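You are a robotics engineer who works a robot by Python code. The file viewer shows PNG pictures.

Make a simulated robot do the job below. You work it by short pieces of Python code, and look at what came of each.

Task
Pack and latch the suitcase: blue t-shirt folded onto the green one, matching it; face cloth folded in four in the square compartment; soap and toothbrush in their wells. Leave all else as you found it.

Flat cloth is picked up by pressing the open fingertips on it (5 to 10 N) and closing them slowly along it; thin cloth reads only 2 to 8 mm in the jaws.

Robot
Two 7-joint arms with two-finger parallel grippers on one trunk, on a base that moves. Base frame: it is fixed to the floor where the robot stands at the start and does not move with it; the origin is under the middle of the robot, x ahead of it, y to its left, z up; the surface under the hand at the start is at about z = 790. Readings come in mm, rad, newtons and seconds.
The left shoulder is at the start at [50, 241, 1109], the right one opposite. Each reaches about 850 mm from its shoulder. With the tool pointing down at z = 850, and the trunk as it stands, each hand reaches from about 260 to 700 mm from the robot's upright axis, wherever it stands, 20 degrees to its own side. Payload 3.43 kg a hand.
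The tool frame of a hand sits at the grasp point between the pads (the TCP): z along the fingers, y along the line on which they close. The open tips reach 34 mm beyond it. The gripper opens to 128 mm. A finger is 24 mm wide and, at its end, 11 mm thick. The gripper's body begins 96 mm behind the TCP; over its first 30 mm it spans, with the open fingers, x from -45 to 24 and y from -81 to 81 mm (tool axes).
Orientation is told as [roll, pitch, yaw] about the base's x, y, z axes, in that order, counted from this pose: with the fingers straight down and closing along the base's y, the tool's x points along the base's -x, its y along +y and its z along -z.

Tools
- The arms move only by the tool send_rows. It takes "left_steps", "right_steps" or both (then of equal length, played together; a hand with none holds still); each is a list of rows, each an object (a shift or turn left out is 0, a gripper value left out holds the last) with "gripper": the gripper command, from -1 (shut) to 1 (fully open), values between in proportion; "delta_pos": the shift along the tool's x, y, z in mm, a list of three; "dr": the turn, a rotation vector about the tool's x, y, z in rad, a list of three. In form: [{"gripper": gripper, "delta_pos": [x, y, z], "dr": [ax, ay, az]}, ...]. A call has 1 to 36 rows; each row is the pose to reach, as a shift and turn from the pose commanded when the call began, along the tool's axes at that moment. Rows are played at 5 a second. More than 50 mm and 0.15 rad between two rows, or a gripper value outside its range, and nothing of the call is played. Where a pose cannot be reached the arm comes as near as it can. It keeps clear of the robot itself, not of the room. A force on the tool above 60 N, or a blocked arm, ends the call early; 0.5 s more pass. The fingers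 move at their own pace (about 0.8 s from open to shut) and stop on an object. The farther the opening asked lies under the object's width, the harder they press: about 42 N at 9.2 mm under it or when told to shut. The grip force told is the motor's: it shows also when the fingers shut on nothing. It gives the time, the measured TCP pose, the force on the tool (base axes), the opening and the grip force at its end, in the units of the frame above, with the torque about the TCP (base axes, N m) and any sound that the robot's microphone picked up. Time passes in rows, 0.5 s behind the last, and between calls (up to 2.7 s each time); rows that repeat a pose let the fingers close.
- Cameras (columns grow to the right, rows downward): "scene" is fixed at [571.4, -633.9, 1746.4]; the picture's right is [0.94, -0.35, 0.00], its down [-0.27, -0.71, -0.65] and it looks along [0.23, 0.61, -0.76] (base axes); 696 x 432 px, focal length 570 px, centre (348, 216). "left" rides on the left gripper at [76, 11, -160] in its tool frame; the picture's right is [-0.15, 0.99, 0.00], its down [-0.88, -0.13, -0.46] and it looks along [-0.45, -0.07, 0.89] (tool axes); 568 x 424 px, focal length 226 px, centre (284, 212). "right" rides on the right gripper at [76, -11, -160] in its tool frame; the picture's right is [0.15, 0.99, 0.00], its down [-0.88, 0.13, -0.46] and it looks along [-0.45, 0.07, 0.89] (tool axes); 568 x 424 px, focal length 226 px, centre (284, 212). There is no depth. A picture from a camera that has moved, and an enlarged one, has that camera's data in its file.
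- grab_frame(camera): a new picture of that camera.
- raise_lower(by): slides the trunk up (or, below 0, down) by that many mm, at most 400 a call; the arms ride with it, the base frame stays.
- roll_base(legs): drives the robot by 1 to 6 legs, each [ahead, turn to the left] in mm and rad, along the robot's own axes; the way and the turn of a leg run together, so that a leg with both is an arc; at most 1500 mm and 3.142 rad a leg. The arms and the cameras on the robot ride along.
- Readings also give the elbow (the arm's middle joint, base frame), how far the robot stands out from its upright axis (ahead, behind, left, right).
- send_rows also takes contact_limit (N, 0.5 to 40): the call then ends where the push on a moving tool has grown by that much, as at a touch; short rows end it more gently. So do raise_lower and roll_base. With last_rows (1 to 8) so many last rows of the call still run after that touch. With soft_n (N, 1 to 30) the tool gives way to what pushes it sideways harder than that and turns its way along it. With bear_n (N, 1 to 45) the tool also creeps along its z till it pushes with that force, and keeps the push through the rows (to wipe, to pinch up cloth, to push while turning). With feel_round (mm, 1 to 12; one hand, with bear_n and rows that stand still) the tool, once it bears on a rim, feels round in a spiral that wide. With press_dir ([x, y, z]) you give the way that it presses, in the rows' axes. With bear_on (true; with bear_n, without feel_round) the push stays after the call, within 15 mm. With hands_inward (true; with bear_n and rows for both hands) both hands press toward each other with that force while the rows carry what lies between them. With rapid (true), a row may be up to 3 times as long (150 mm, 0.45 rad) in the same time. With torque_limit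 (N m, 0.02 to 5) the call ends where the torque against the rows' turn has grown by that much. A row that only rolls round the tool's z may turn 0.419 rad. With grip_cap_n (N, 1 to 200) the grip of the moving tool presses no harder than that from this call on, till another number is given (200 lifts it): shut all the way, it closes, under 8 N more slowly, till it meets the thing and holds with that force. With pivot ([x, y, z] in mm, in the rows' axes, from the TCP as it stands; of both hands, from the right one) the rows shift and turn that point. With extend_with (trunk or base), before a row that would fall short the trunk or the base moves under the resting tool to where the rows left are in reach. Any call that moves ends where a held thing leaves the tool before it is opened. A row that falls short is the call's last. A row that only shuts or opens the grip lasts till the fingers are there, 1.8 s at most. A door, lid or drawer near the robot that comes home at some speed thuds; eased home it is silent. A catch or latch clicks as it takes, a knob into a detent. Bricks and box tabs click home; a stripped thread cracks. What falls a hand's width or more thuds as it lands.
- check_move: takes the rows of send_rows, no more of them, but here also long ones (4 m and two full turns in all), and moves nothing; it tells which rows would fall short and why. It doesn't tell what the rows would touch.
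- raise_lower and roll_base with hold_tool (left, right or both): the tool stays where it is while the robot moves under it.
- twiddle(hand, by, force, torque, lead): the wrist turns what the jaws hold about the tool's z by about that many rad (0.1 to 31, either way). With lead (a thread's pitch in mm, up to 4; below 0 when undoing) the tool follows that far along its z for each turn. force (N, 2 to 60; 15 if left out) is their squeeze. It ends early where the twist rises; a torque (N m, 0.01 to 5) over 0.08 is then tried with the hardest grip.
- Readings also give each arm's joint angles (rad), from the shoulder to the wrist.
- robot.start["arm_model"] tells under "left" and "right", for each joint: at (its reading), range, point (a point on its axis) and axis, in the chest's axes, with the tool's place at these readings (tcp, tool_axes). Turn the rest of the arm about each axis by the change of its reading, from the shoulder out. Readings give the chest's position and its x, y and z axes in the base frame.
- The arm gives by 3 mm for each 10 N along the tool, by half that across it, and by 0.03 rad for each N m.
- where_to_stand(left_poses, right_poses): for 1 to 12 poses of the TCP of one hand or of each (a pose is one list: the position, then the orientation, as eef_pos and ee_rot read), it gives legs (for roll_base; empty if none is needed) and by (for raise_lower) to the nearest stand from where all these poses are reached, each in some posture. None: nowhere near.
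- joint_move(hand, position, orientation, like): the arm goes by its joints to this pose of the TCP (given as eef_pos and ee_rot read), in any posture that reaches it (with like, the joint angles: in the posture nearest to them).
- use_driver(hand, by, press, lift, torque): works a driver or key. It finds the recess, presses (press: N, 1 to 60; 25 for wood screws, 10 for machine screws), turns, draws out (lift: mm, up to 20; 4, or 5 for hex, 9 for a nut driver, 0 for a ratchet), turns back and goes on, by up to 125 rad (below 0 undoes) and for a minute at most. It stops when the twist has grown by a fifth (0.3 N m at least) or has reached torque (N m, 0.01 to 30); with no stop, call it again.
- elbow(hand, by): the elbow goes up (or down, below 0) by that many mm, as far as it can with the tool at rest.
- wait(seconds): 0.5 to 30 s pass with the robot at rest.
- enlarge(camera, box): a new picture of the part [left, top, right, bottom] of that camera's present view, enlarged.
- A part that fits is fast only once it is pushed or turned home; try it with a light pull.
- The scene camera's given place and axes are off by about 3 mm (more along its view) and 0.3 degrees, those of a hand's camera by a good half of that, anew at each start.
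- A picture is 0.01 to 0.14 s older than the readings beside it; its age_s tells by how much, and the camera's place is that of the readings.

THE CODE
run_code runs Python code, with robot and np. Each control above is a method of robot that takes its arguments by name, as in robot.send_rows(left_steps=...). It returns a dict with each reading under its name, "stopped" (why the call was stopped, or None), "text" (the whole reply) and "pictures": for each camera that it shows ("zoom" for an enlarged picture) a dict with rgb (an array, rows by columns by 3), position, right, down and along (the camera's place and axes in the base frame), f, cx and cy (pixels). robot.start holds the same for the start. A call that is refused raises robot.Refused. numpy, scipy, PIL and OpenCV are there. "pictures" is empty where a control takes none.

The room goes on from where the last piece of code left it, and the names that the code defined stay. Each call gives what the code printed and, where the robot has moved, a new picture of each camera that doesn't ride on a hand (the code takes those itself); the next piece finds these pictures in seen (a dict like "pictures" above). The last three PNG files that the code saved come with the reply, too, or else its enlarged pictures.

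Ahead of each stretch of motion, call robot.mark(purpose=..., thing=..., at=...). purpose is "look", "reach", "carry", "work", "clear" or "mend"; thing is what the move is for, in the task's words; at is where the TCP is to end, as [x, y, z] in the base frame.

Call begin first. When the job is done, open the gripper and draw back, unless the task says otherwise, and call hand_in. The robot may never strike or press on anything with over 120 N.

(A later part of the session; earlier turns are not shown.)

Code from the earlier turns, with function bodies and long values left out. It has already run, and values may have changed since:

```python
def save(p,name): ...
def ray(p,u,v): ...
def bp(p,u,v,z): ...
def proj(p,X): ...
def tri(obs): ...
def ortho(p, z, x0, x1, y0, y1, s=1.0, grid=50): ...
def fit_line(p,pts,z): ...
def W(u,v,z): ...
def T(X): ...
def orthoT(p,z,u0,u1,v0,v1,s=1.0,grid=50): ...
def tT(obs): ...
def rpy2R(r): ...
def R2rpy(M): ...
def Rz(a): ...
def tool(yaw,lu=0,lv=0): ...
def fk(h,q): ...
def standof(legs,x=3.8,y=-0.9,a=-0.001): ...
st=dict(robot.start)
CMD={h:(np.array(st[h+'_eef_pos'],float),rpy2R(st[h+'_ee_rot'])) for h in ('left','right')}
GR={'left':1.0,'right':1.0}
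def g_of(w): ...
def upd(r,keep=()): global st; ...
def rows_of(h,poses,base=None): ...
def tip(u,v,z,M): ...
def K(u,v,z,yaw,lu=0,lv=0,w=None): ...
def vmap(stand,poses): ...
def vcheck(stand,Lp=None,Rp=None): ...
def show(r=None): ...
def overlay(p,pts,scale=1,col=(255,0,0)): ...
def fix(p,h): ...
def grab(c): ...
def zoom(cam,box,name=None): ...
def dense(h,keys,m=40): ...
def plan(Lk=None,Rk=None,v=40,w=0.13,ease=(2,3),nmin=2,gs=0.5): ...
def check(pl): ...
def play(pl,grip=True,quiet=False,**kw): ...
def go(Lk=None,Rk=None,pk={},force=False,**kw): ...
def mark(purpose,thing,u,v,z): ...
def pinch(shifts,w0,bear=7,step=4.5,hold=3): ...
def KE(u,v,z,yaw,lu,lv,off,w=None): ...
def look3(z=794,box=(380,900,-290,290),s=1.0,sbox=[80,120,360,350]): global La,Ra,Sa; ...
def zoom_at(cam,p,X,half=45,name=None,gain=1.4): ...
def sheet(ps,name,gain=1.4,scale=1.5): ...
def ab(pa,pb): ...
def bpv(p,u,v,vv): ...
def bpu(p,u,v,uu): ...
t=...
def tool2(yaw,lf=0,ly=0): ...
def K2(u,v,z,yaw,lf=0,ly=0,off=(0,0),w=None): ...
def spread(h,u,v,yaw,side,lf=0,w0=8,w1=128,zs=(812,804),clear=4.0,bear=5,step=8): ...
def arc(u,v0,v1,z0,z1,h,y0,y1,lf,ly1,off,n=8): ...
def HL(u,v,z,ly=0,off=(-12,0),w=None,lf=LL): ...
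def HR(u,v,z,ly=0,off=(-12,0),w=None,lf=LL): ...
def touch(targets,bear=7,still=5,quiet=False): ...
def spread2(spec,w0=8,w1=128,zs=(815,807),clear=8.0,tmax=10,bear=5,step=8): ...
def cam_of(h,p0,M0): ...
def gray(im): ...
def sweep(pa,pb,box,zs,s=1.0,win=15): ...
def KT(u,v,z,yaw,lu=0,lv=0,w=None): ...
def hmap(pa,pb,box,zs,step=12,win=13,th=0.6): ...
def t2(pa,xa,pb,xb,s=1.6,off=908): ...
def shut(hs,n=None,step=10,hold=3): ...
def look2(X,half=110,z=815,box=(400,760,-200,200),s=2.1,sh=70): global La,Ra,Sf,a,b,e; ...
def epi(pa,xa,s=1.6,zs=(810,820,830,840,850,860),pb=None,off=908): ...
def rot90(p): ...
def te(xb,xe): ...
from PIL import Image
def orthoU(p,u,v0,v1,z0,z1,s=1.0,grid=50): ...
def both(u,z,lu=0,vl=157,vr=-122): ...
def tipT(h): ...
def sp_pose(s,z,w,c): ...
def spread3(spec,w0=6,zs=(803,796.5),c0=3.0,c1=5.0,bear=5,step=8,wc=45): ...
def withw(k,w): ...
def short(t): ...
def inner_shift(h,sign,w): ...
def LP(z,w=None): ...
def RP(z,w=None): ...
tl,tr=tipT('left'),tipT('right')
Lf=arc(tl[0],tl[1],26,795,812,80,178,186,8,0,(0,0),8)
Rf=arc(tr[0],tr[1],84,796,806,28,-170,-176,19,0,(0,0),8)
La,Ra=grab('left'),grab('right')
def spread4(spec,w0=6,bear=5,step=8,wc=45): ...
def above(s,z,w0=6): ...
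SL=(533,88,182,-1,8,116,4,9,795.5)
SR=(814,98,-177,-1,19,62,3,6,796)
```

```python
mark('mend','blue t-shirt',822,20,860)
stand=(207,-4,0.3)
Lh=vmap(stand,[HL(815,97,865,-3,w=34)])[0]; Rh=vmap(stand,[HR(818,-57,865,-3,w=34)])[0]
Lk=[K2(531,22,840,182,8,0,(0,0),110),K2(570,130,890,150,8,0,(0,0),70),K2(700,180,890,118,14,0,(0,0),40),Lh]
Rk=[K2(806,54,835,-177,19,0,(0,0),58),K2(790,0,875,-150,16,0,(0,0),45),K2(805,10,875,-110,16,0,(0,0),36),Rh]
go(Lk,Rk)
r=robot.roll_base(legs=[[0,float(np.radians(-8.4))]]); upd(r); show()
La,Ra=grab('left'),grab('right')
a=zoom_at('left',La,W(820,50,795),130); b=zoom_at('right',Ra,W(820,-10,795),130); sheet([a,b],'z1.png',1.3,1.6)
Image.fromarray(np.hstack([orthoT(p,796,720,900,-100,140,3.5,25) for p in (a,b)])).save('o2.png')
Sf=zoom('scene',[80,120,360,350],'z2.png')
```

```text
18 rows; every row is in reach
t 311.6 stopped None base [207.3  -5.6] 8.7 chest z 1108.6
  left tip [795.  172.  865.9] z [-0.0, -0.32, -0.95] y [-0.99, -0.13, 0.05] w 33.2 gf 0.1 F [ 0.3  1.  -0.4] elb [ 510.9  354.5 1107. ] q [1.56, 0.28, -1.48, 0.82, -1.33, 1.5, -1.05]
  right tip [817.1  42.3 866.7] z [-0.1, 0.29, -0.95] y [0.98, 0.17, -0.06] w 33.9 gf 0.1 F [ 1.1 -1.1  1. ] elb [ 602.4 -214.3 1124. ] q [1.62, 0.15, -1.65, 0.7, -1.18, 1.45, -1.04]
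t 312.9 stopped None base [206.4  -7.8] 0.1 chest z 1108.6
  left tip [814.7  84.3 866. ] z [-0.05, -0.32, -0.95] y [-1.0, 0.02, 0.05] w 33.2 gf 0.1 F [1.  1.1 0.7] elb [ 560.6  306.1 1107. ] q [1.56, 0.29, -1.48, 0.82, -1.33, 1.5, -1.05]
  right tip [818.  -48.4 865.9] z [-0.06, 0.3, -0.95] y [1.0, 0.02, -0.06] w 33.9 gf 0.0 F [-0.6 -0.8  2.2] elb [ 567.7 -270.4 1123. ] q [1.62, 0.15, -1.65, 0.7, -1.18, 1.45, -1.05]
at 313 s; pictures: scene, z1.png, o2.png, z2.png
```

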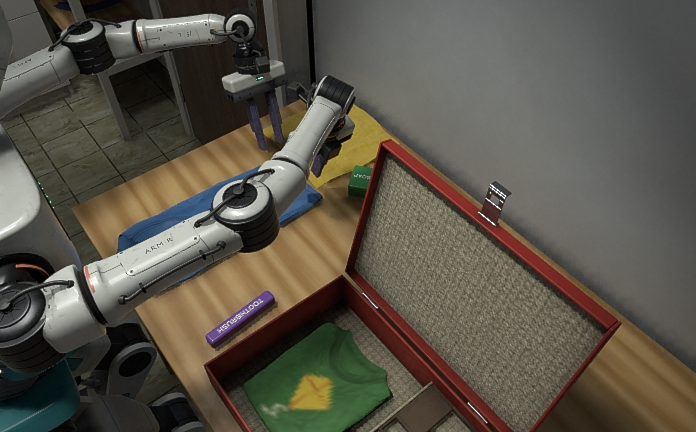

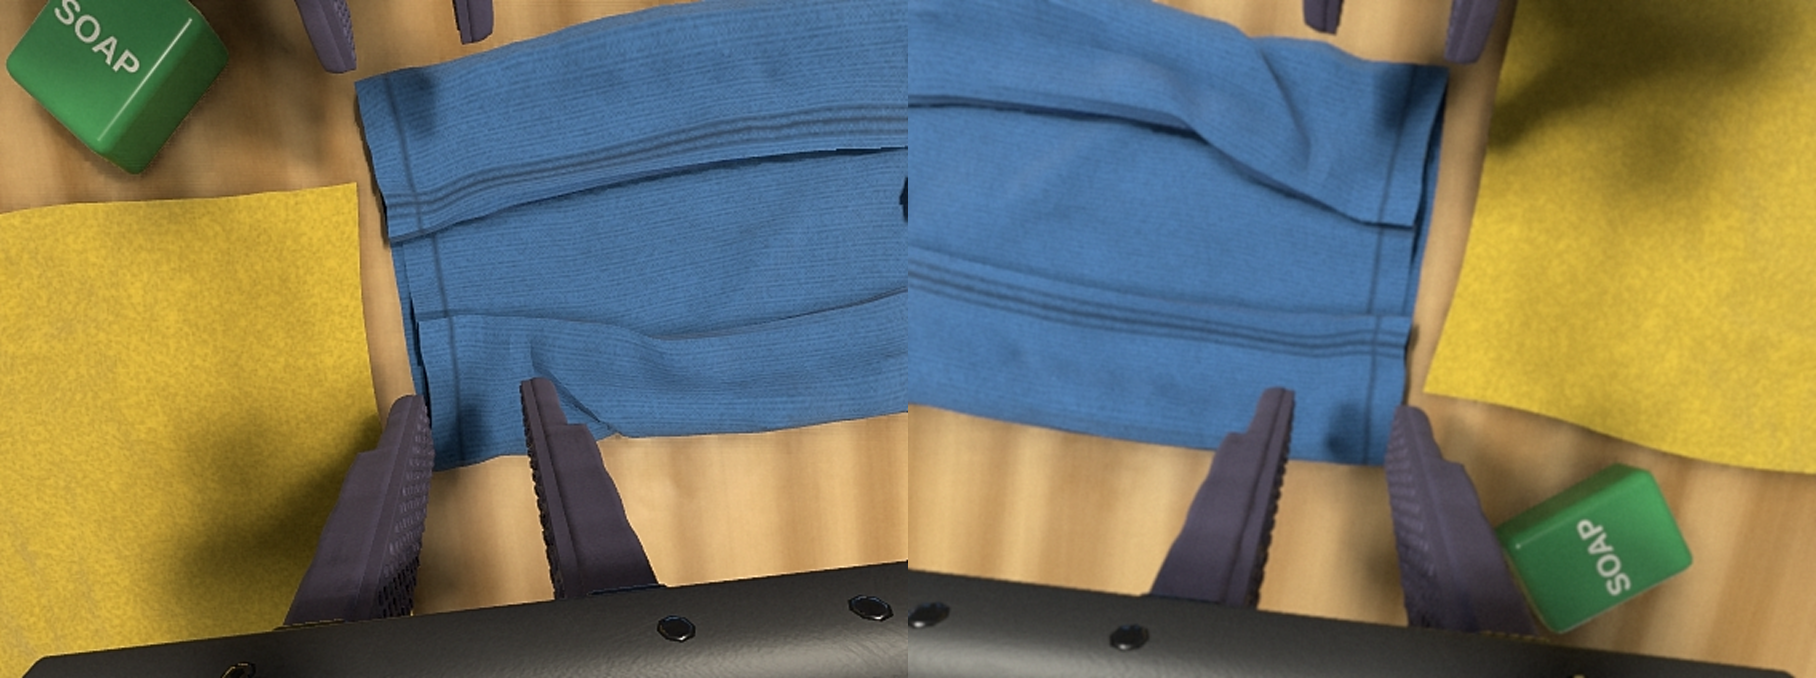

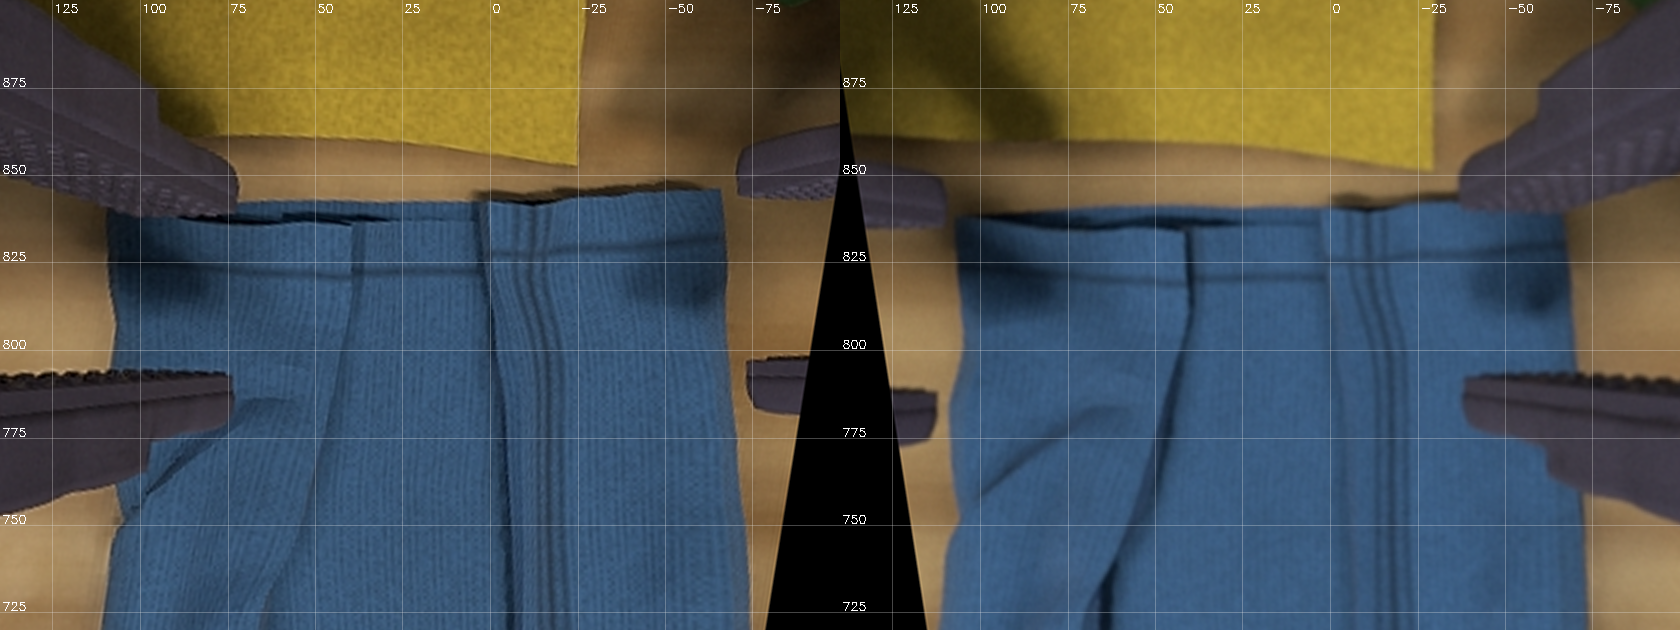

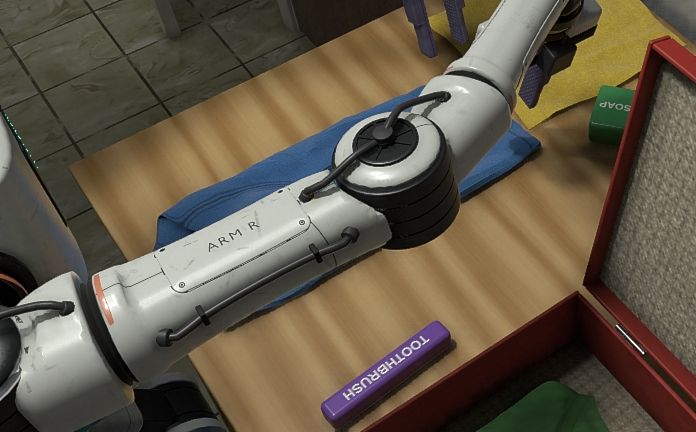

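```python
mark('mend','blue t-shirt',828,20,793)
go([HL(827,96,814,-5,w=34)],[HR(831,-56,814,-5,w=34)],pk=dict(v=25))
touch({'left':[HL(827,96,z,-5) for z in (803,794.5)],'right':[HR(831,-56,z,-5) for z in (803,794.5)]},bear=7,still=5)
a=zoom('left',[190,110,390,260]); b=zoom('right',[190,110,390,260]); sheet([a,b],'z1.png',1.5,1.6)
```

```text
5 rows; every row is in reach
t 314.4 stopped None base [206.4  -7.8] 0.1 chest z 1108.6
  left tip [826.8  84.2 817.8] z [-0.09, -0.31, -0.95] y [-1.0, 0.03, 0.09] w 33.2 gf 0.1 F [0.3 2.  0.6] elb [ 566.2  261.2 1086. ] q [1.49, 0.14, -1.5, 0.53, -1.34, 1.51, -1.22]
  right tip [830.4 -44.1 817.9] z [-0.08, 0.31, -0.95] y [1.0, 0.03, -0.08] w 33.9 gf 0.1 F [ 1.1 -0.8  1.9] elb [ 566.7 -217.6 1093. ] q [1.52, -0.02, -1.65, 0.34, -1.18, 1.47, -1.24]
not yet pressing [('left', [-0.3, 2.8, 7.0]), ('right', [0.8, -1.9, 2.8])]
t 317.2 stopped None base [206.4  -7.8] 0.1 chest z 1108.7
  left tip [826.4  82.8 793.9] z [-0.09, -0.31, -0.95] y [-1.0, 0.03, 0.08] w 33.2 gf 0.1 F [0.9 2.5 6.6] elb [ 566.   257.1 1074. ] q [1.46, 0.13, -1.51, 0.5, -1.34, 1.47, -1.24]
  right tip [829.8 -43.7 795.9] z [-0.08, 0.31, -0.95] y [1.0, 0.03, -0.08] w 33.9 gf 0.0 F [ 0.8 -1.5  4.5] elb [ 565.6 -211.  1081. ] q [1.49, -0.04, -1.65, 0.3, -1.19, 1.45, -1.27]
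  > left_mean force: [0.04, 2.62, 6.08]
  > right_mean force: [0.69, -1.7, 3.22]
at 317 s; pictures: scene, z1.png
```

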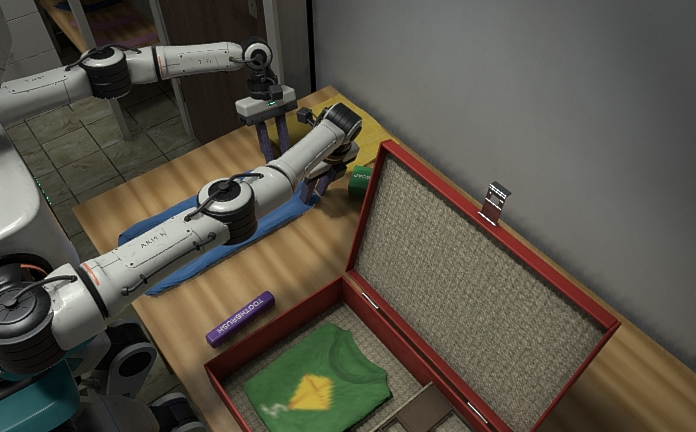

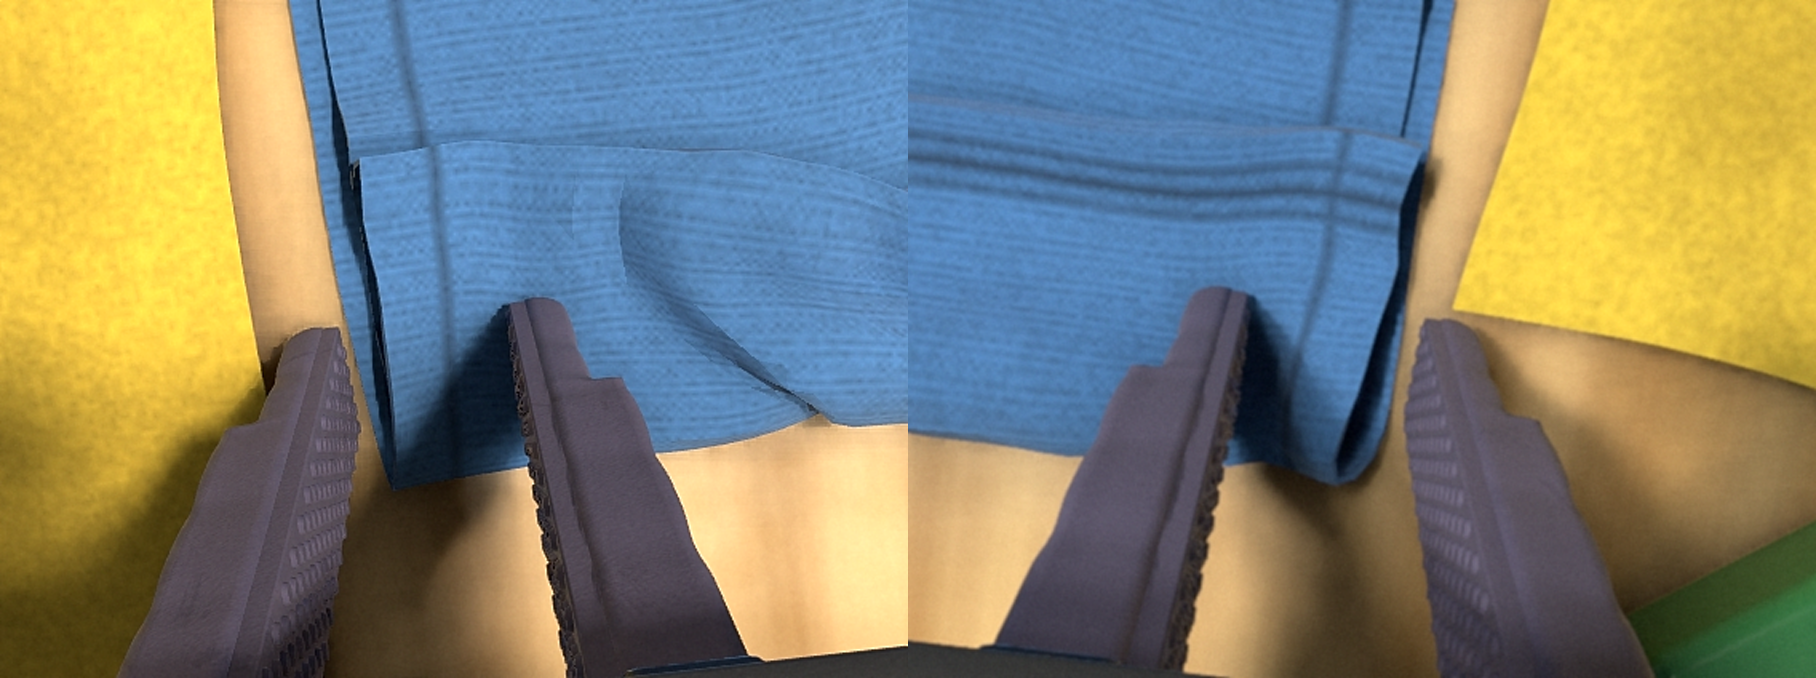

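```python
pinch({'left':inner_shift('left',1,33),'right':inner_shift('right',-1,33)},34,bear=8)
a=zoom('left',[190,110,390,260]); b=zoom('right',[190,110,390,260]); sheet([a,b],'z1.png',1.5,1.6)
```

```text
t 319.7 stopped None base [206.4  -7.8] 0.1 chest z 1108.6
  left tip [812.7  81.6 794.9] z [-0.08, -0.31, -0.95] y [-1.0, 0.03, 0.08] w 4.9 gf 8.0 F [1.9 1.  7.6] elb [ 561.8  286.8 1073. ] q [1.45, 0.22, -1.51, 0.71, -1.35, 1.44, -1.13]
  right tip [816.4 -42.6 796.6] z [-0.08, 0.31, -0.95] y [1.0, 0.02, -0.08] w 4.9 gf 4.6 F [ 2.  -1.   8.3] elb [ 567.7 -250.5 1085. ] q [1.5, 0.09, -1.66, 0.58, -1.2, 1.39, -1.13]
  > left_mean force: [1.98, 1.96, 7.93]
  > right_mean force: [2.14, -0.15, 7.86]
at 320 s; pictures: scene, z1.png
```

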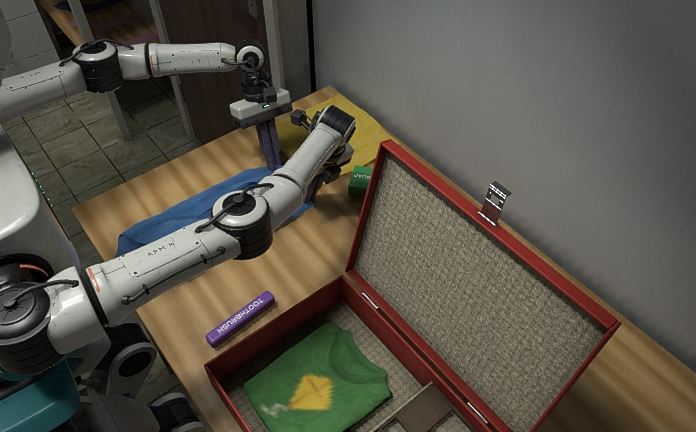

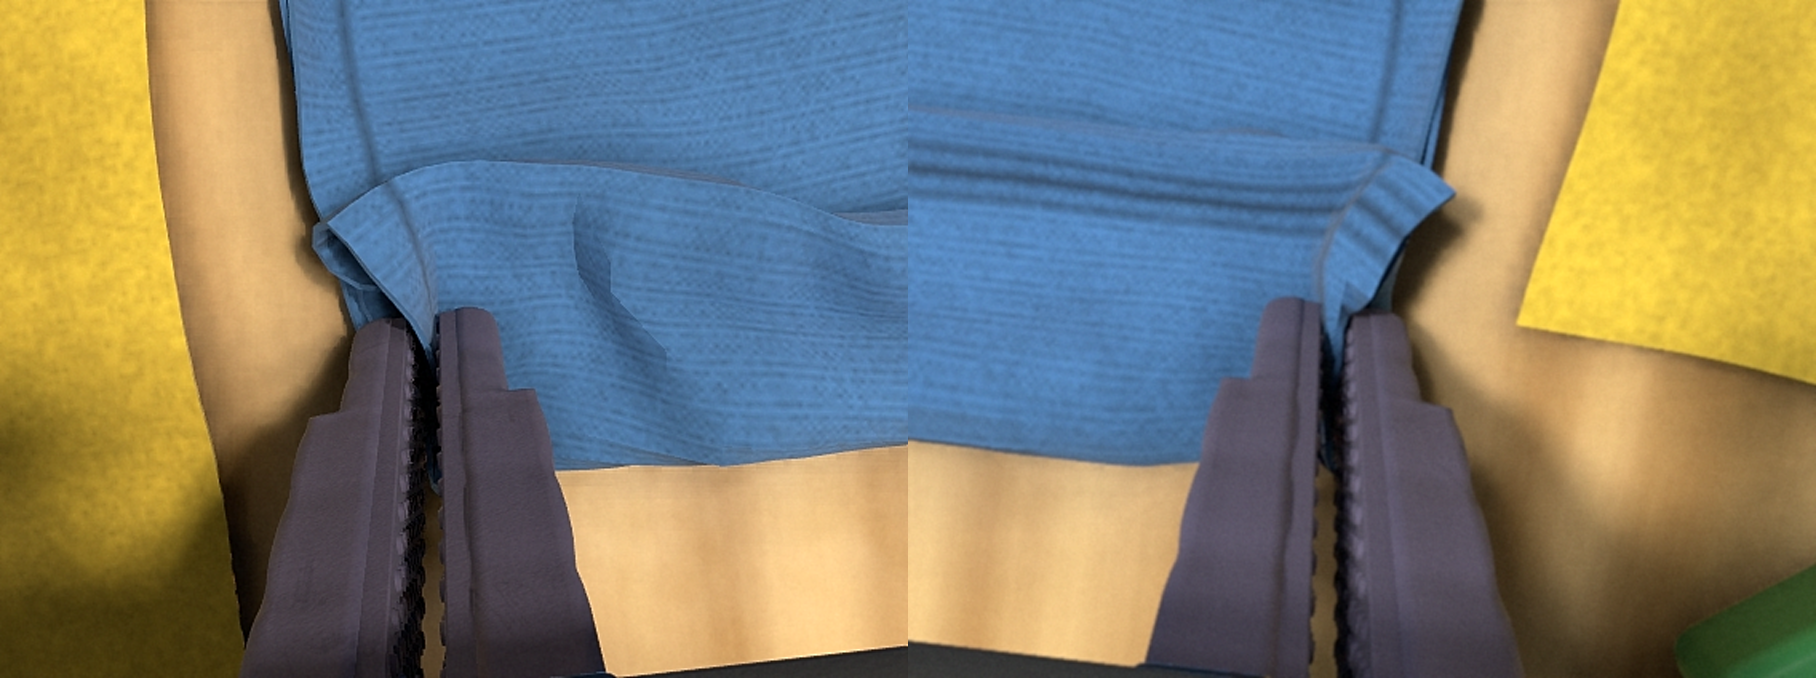

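```python
mark('mend','blue t-shirt',478,22,812)
ks=[(800,835,-4),(765,890,0),(705,932,5),(635,948,10)]
go([HL(u-2,95,z,ly) for u,z,ly in ks],[HR(u+2,-53,z,ly) for u,z,ly in ks],pk=dict(v=26))
La,Ra=grab('left'),grab('right')
Image.fromarray(np.hstack([La['rgb'],Ra['rgb']])).resize((1704,636),Image.LANCZOS).save('o3.png')
Sf=zoom('scene',[80,120,360,350],'z2.png')
```

```text
13 rows; every row is in reach
t 322.8 stopped None base [206.4  -7.8] 0.1 chest z 1108.3
  left tip [632.3  84.7 947.6] z [0.16, -0.3, -0.94] y [-0.99, -0.05, -0.16] w 4.2 gf 5.6 F [ 0.3  1.4 -1. ] elb [ 486.1  444.2 1147. ] q [1.73, 0.79, -1.43, 2.05, -1.43, 1.39, -0.26]
  right tip [636.7 -42.5 948.7] z [0.17, 0.3, -0.94] y [0.99, -0.05, 0.16] w 3.5 gf 42.5 F [-0.3 -0.7  0. ] elb [ 505.6 -412.2 1194. ] q [1.91, 0.63, -1.64, 1.99, -1.37, 1.24, -0.19]
at 323 s; pictures: scene, o3.png, z2.png
```

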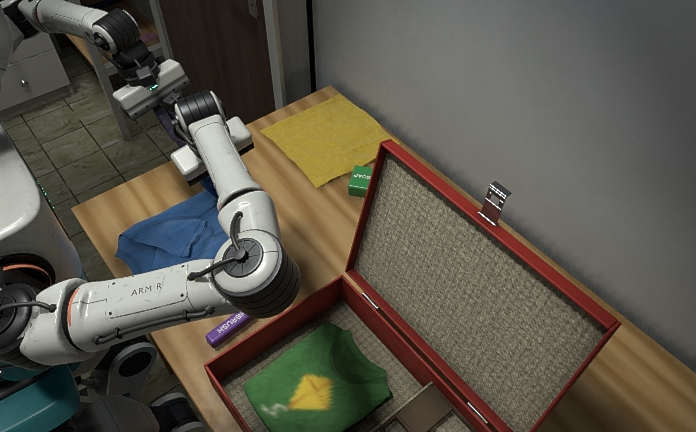

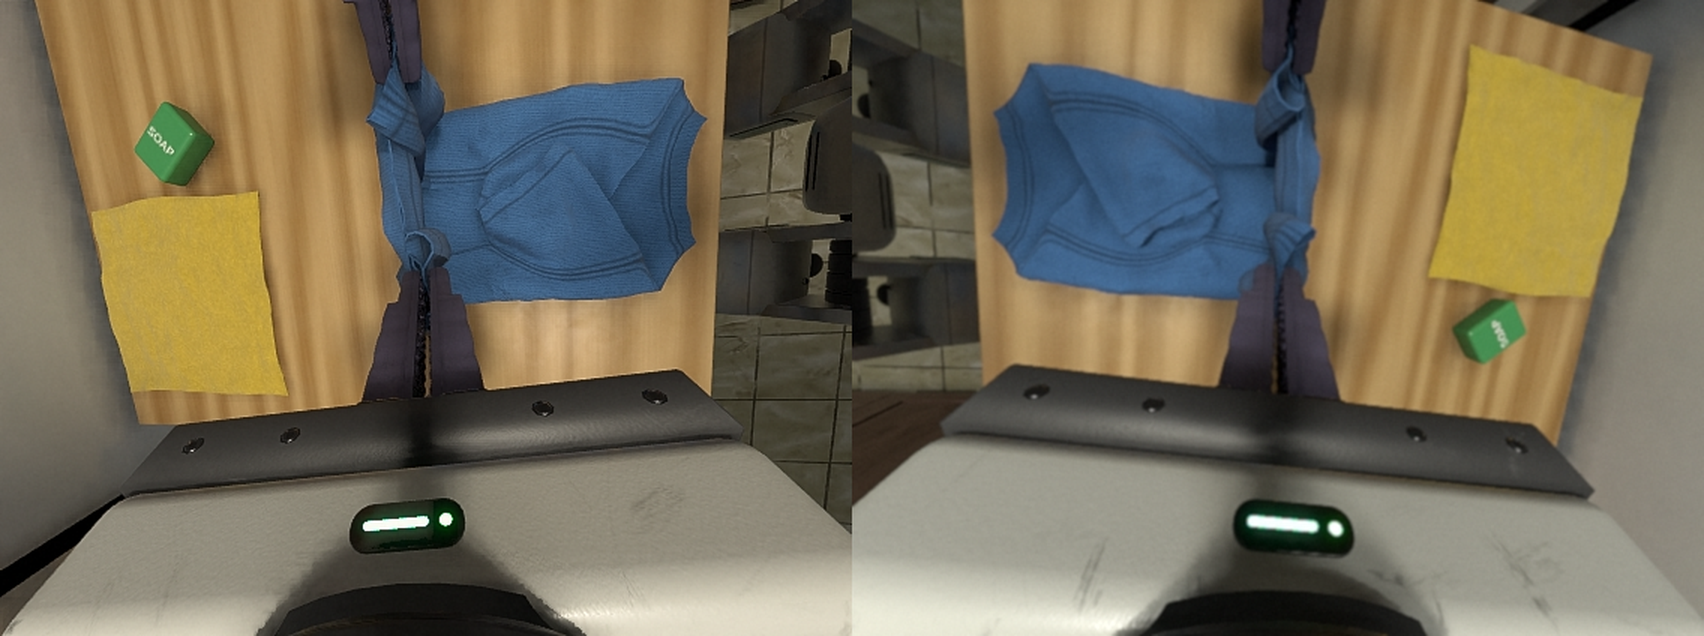

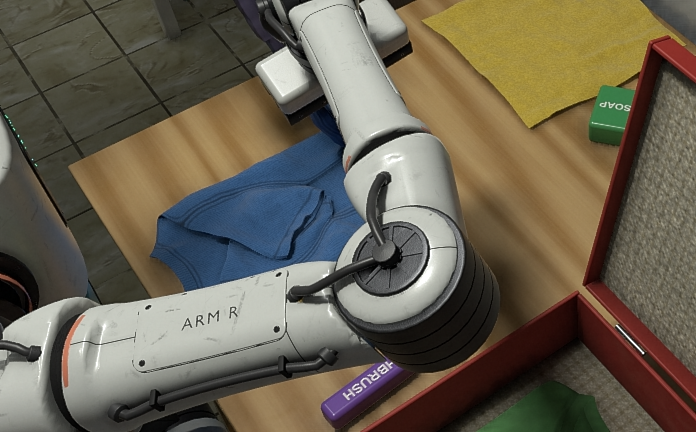

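```python
ks=[(520,905,17),(495,850,22),(480,814,25)]
Lk=[HL(u-2,96,z,ly) for u,z,ly in ks]; Rk=[HR(u+2,-53,z,ly) for u,z,ly in ks]
t=short(vcheck((126,-8,0),Lk+[HL(455,96,808,25)],Rk+[HR(459,-53,808,25)])); print(t); assert t=='OK'
r=robot.roll_base(legs=[[-80,0]]); upd(r); show()
go(Lk,Rk,pk=dict(v=24))
La,Ra=grab('left'),grab('right')
Image.fromarray(np.hstack([La['rgb'],Ra['rgb']])).resize((1704,636),Image.LANCZOS).save('o3.png')
Sf=zoom('scene',[80,150,300,330],'z2.png')
Image.fromarray(np.hstack([orthoT(p,803,380,700,-110,160,2.2,25) for p in (Sf,La,Ra)])).save('o2.png')
```

```text
left hand would fall short: row 3, 4 (row 3: joint 4 at its end (1 is at the shoulder); short by 38.0 mm and 0.052 rad; the last pose is in reach with the trunk moved by 100.0 mm; with extend_with the robot looks for a place from 
Traceback (most recent call last):
  File "code107", line 3, in <module>
    t=short(vcheck((126,-8,0),Lk+[HL(455,96,808,25)],Rk+[HR(459,-53,808,25)])); print(t); assert t=='OK'
                                                                                                 ^^^^^^^
AssertionError
at 323 s; pictures: scene
```

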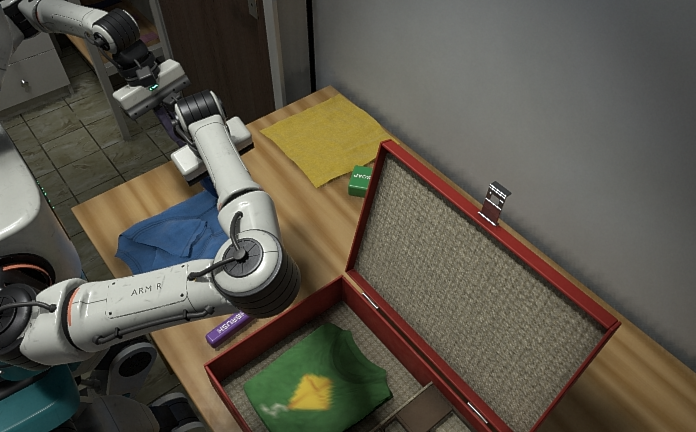

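```python
t=short(vcheck((26,-8,0),[HL(633,95,948,10)]+Lk+[HL(455,96,808,25)],[HR(637,-53,948,10)]+Rk+[HR(459,-53,808,25)])); print(t); assert t=='OK'
r=robot.roll_base(legs=[[-180,0]],hold_tool='both'); upd(r); show()
go(Lk,Rk,pk=dict(v=24))
La,Ra=grab('left'),grab('right')
Image.fromarray(np.hstack([La['rgb'],Ra['rgb']])).resize((1704,636),Image.LANCZOS).save('o3.png')
Sf=zoom('scene',[80,150,300,330],'z2.png')
Image.fromarray(np.hstack([orthoT(p,803,380,700,-110,160,2.2,25) for p in (Sf,La,Ra)])).save('o2.png')
```

```text
OK
t 327.4 stopped None base [29.  -4.8] -0.2 chest z 1108.3
  left tip [631.3  83.  947.7] z [0.17, -0.31, -0.94] y [-0.99, -0.05, -0.16] w 4.2 gf 5.6 F [ 0.7  1.5 -1.5] elb [ 361.6  356.9 1140. ] q [1.67, 0.46, -1.43, 1.22, -1.44, 1.43, -0.78]
  right tip [635.3 -43.5 948. ] z [0.17, 0.3, -0.94] y [0.99, -0.05, 0.16] w 3.5 gf 42.3 F [-1.3 -0.4  2. ] elb [ 369.5 -325.7 1168. ] q [1.77, 0.33, -1.61, 1.14, -1.32, 1.33, -0.74]
13 rows; every row is in reach
t 330.5 stopped None base [29.  -4.8] -0.2 chest z 1107.5
  left tip [478.2  84.5 817.8] z [0.42, -0.28, -0.86] y [-0.91, -0.13, -0.4] w 4.2 gf 5.4 F [-0.2  2.7 -0.5] elb [ 298.7  452.6 1078. ] q [1.45, 0.83, -1.64, 2.23, -2.15, 1.15, 0.01]
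  right tip [481.9 -41.2 817.5] z [0.42, 0.28, -0.86] y [0.91, -0.13, 0.4] w 3.1 gf 41.7 F [-1.4 -0.4  1.7] elb [ 340.4 -406.8 1124. ] q [1.65, 0.61, -1.86, 2.15, -2.14, 1.06, 0.23]
at 330 s; pictures: scene, o3.png, z2.png, o2.png
```

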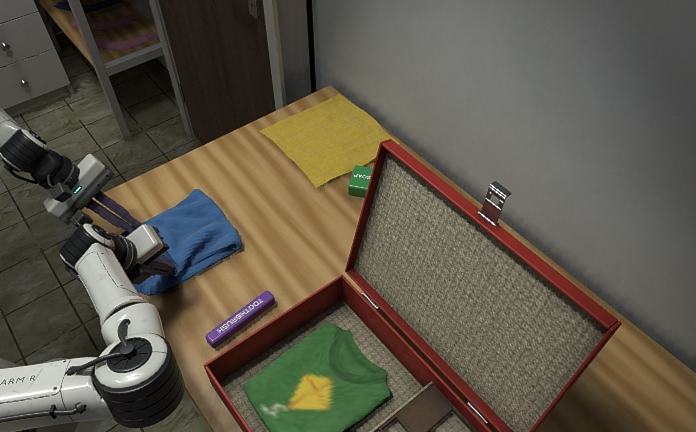

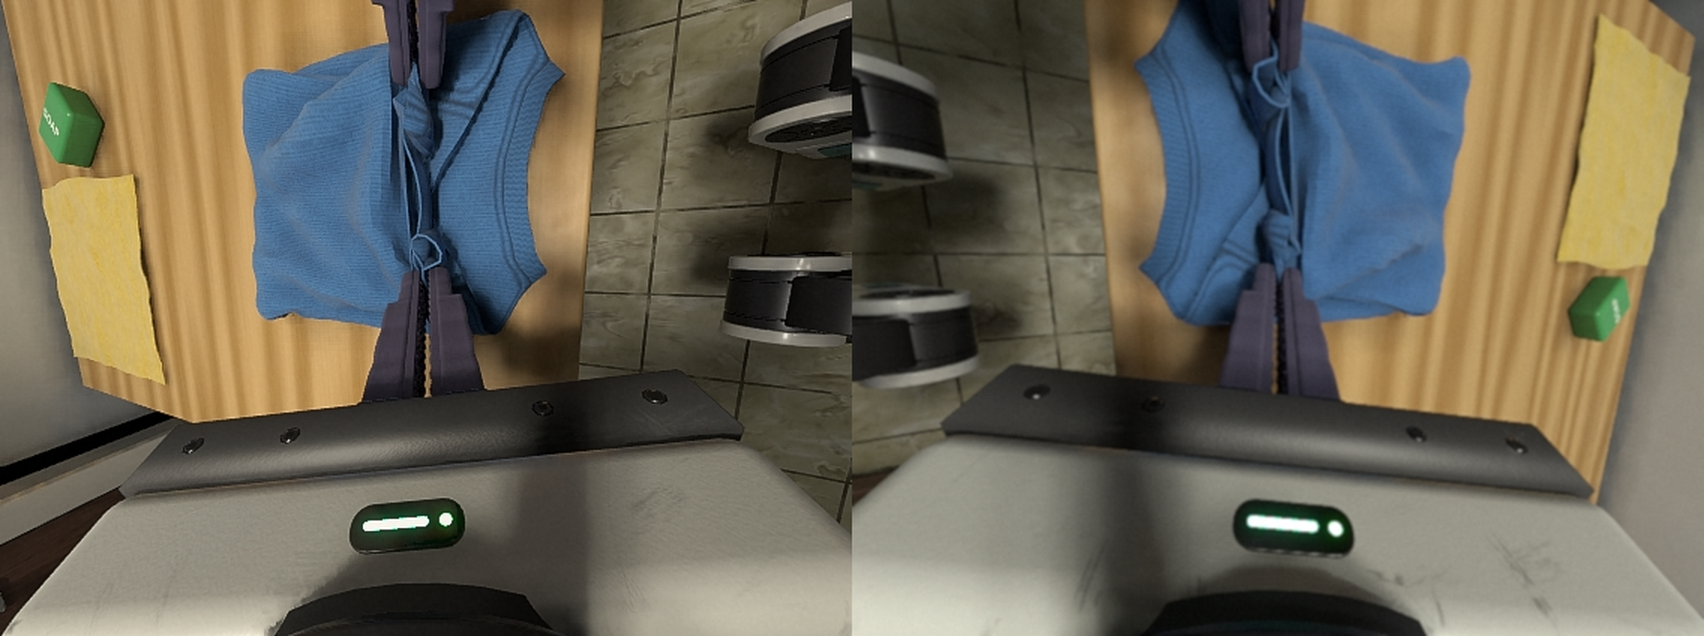

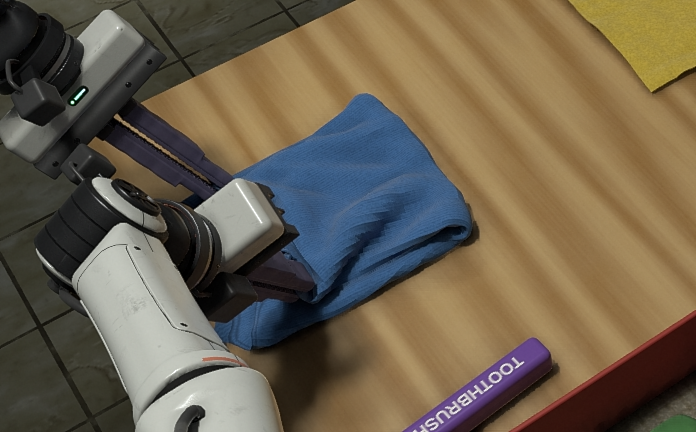

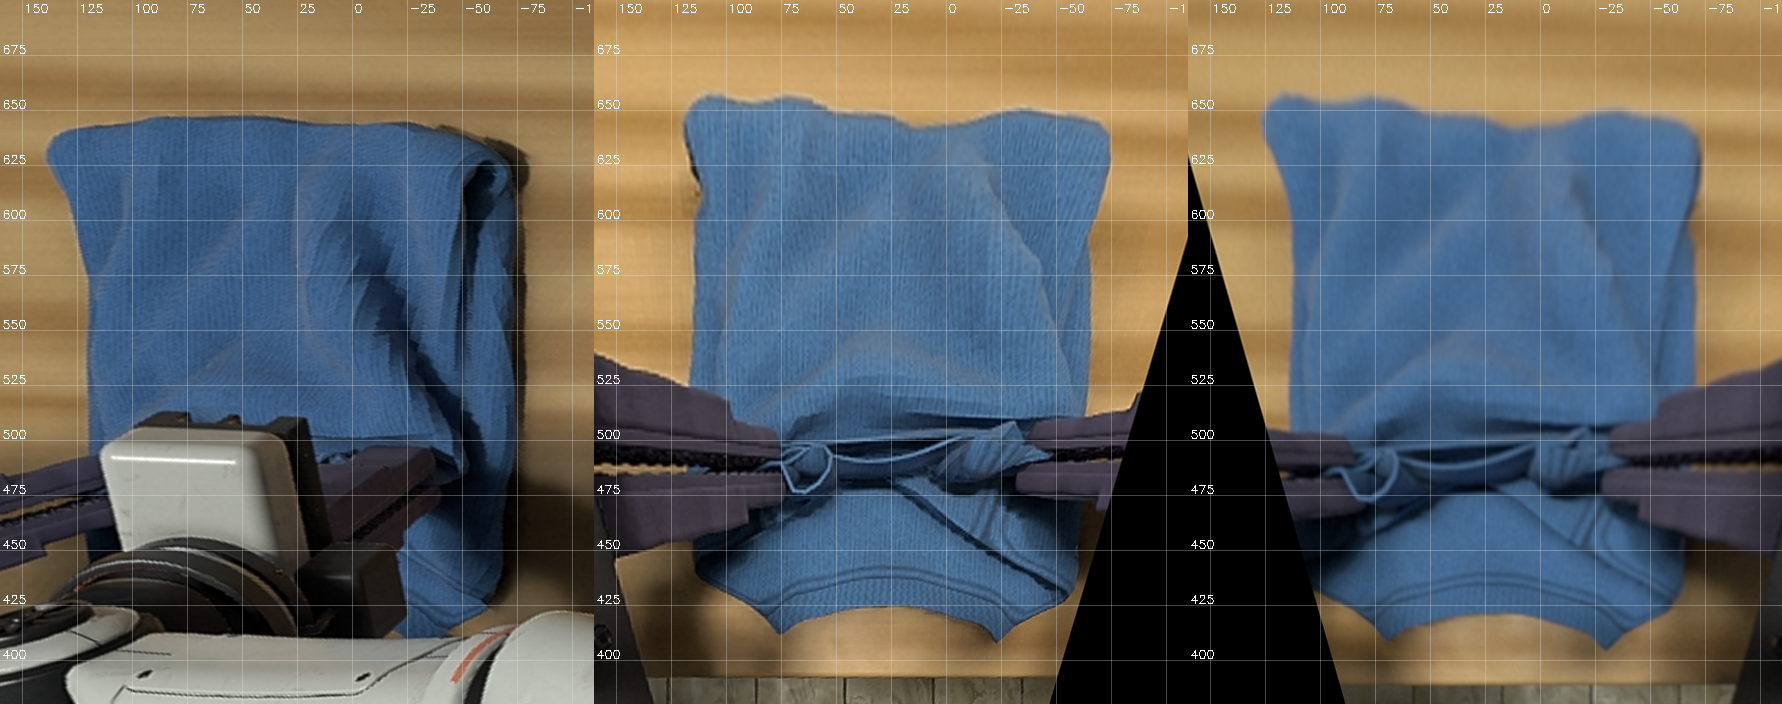

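```python
mark('mend','blue t-shirt',458,22,808)
go([HL(456,101,808,27)],[HR(459,-58,808,27)],pk=dict(v=9,ease=(0,1)))
La,Ra=grab('left'),grab('right')
Sf=zoom('scene',[110,170,270,310],'z2.png')
Image.fromarray(np.hstack([orthoT(p,803,380,700,-110,160,2.2,25) for p in (Sf,La,Ra)])).save('o2.png')
```

```text
4 rows; every row is in reach
t 331.7 stopped None base [29.  -4.8] -0.2 chest z 1107.5
  left tip [455.5  89.  811.2] z [0.45, -0.28, -0.85] y [-0.89, -0.14, -0.43] w 4.5 gf 6.1 F [ 1.3  0.7 -0.6] elb [ 288.8  461.  1069. ] q [1.4, 0.87, -1.66, 2.34, -2.28, 1.18, 0.11]
  right tip [458.8 -46.5 811.6] z [0.45, 0.28, -0.85] y [0.89, -0.14, 0.43] w 3.1 gf 41.8 F [-0.6  0.7  0.8] elb [ 337.4 -413.1 1115. ] q [1.62, 0.63, -1.88, 2.26, -2.26, 1.11, 0.33]
at 332 s; pictures: scene, z2.png, o2.png
```

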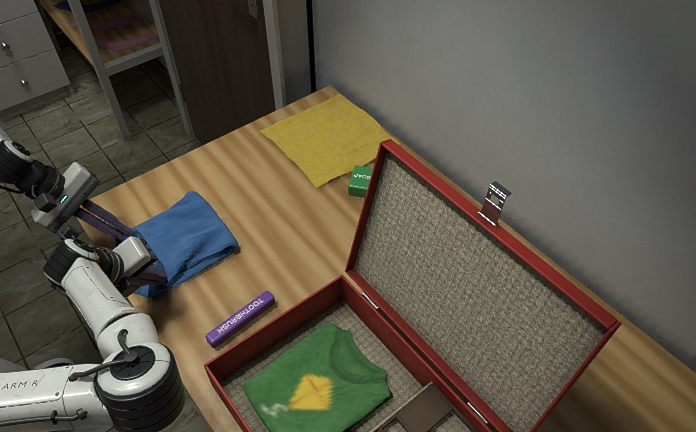

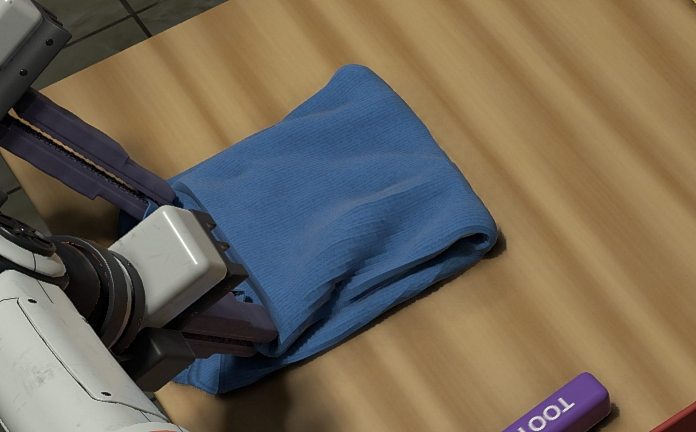

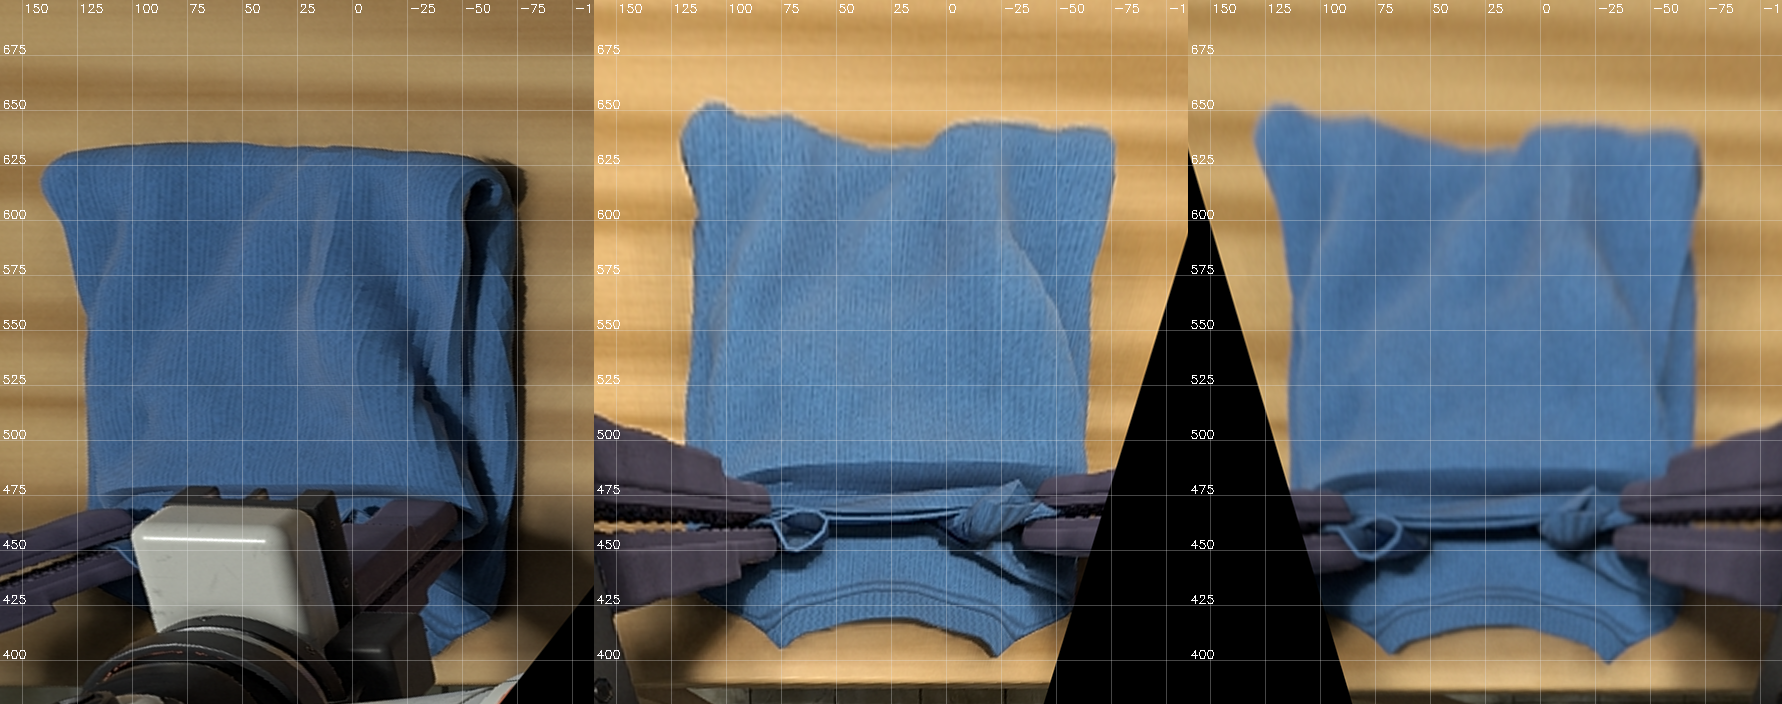

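```python
mark('mend','blue t-shirt',505,22,802)
go([HL(449,101,810,27)],[HR(452,-58,810,27)],pk=dict(v=8,ease=(0,0)))
go([HL(447,101,812,27,w=22)],[HR(450,-58,812,27,w=22)],pk=dict(gs=0.1,ease=(0,0)))
SL=(512,88,90,-1,18,92,4,6,802.5); SR=(513,-45,-90,1,18,92,4,6,802.5)
go([HL(434,110,842,24,w=22),HL(470,106,856,8,w=12),above(SL,828)],
   [HR(437,-67,842,24,w=22),HR(472,-63,856,8,w=12),above(SR,828)],pk=dict(v=25))
spread4({'left':SL,'right':SR},bear=6)
La,Ra=grab('left'),grab('right')
Sf=zoom('scene',[100,170,260,310],'z2.png')
Image.fromarray(np.hstack([orthoT(p,803,380,700,-110,160,2.2,25) for p in (Sf,La,Ra)])).save('o2.png')
Image.fromarray(np.hstack([La['rgb'],Ra['rgb']])).resize((1704,636),Image.LANCZOS).save('o3.png')
```

```text
2 rows; every row is in reach
t 332.6 stopped None base [28.9 -4.8] -0.2 chest z 1107.4
  left tip [449.2  88.9 813.6] z [0.45, -0.28, -0.85] y [-0.89, -0.14, -0.43] w 4.2 gf 5.3 F [ 0.5  0.7 -0.8] elb [ 287.9  461.3 1070. ] q [1.4, 0.87, -1.66, 2.36, -2.29, 1.19, 0.12]
  right tip [451.6 -46.6 814. ] z [0.45, 0.27, -0.85] y [0.89, -0.14, 0.43] w 3.1 gf 41.7 F [0.5 1.5 1.1] elb [ 337.7 -412.2 1116. ] q [1.62, 0.63, -1.87, 2.28, -2.27, 1.14, 0.35]
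4 rows; every row is in reach
t 339.3 stopped None base [29.  -4.8] -0.2 chest z 1107.4
  left tip [446.6  89.6 815.7] z [0.45, -0.28, -0.85] y [-0.89, -0.14, -0.43] w 22.4 gf 0.0 F [ 0.8  1.4 -1. ] elb [ 287.9  461.3 1070. ] q [1.4, 0.87, -1.66, 2.37, -2.29, 1.2, 0.13]
  right tip [450.4 -47.  815.8] z [0.45, 0.27, -0.85] y [0.89, -0.14, 0.43] w 22.4 gf 0.2 F [-0.7 -0.1  0.3] elb [ 337.7 -412.2 1116. ] q [1.63, 0.63, -1.87, 2.29, -2.27, 1.15, 0.36]
9 rows; every row is in reach
t 342.1 stopped None base [28.9 -4.8] -0.2 chest z 1108.4
  left tip [498.2  88.4 830. ] z [-0.15, -0.3, -0.94] y [-0.99, 0.05, 0.14] w 8.4 gf 0.2 F [ 0.3  1.7 -0.3] elb [ 341.2  398.1 1086. ] q [1.48, 0.61, -1.52, 1.54, -1.34, 1.41, -0.7]
  right tip [499.1 -45.5 829.9] z [-0.14, 0.31, -0.94] y [0.99, 0.04, -0.13] w 7.7 gf 0.1 F [-0.2 -0.9  1.8] elb [ 359.9 -368.9 1117. ] q [1.61, 0.47, -1.7, 1.48, -1.23, 1.28, -0.65]
not yet pressing [('left', [-1.8, 1.3, 5.8]), ('right', [1.0, -1.1, 1.5])]
not yet pressing [('left', [-1.6, 1.4, 6.6]), ('right', [0.4, -1.1, 1.3])]
left pin 511.1 85.7 798.8 [-1.7, 1.5, 6.9]
right pin 512.2 -44.7 801.3 [0.9, -1.2, 1.8]
t 350.1 stopped None base [29.  -4.8] -0.2 chest z 1108.4
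  left tip [455.4  86.  801.9] z [-0.05, -0.31, -0.95] y [-1.0, 0.02, 0.04] w 92.4 gf 0.5 F [2.2 1.8 4.2] elb [ 317.  431. 1074.] q [1.43, 0.74, -1.55, 1.84, -1.5, 1.26, -0.51]
  right tip [455.8 -43.8 801. ] z [-0.05, 0.31, -0.95] y [1.0, 0.02, -0.04] w 92.0 gf 0.1 F [ 1.9 -1.2  5.1] elb [ 346.6 -397.2 1111. ] q [1.6, 0.57, -1.76, 1.79, -1.42, 1.12, -0.42]
at 351 s; pictures: scene, z2.png, o2.png, o3.png
```

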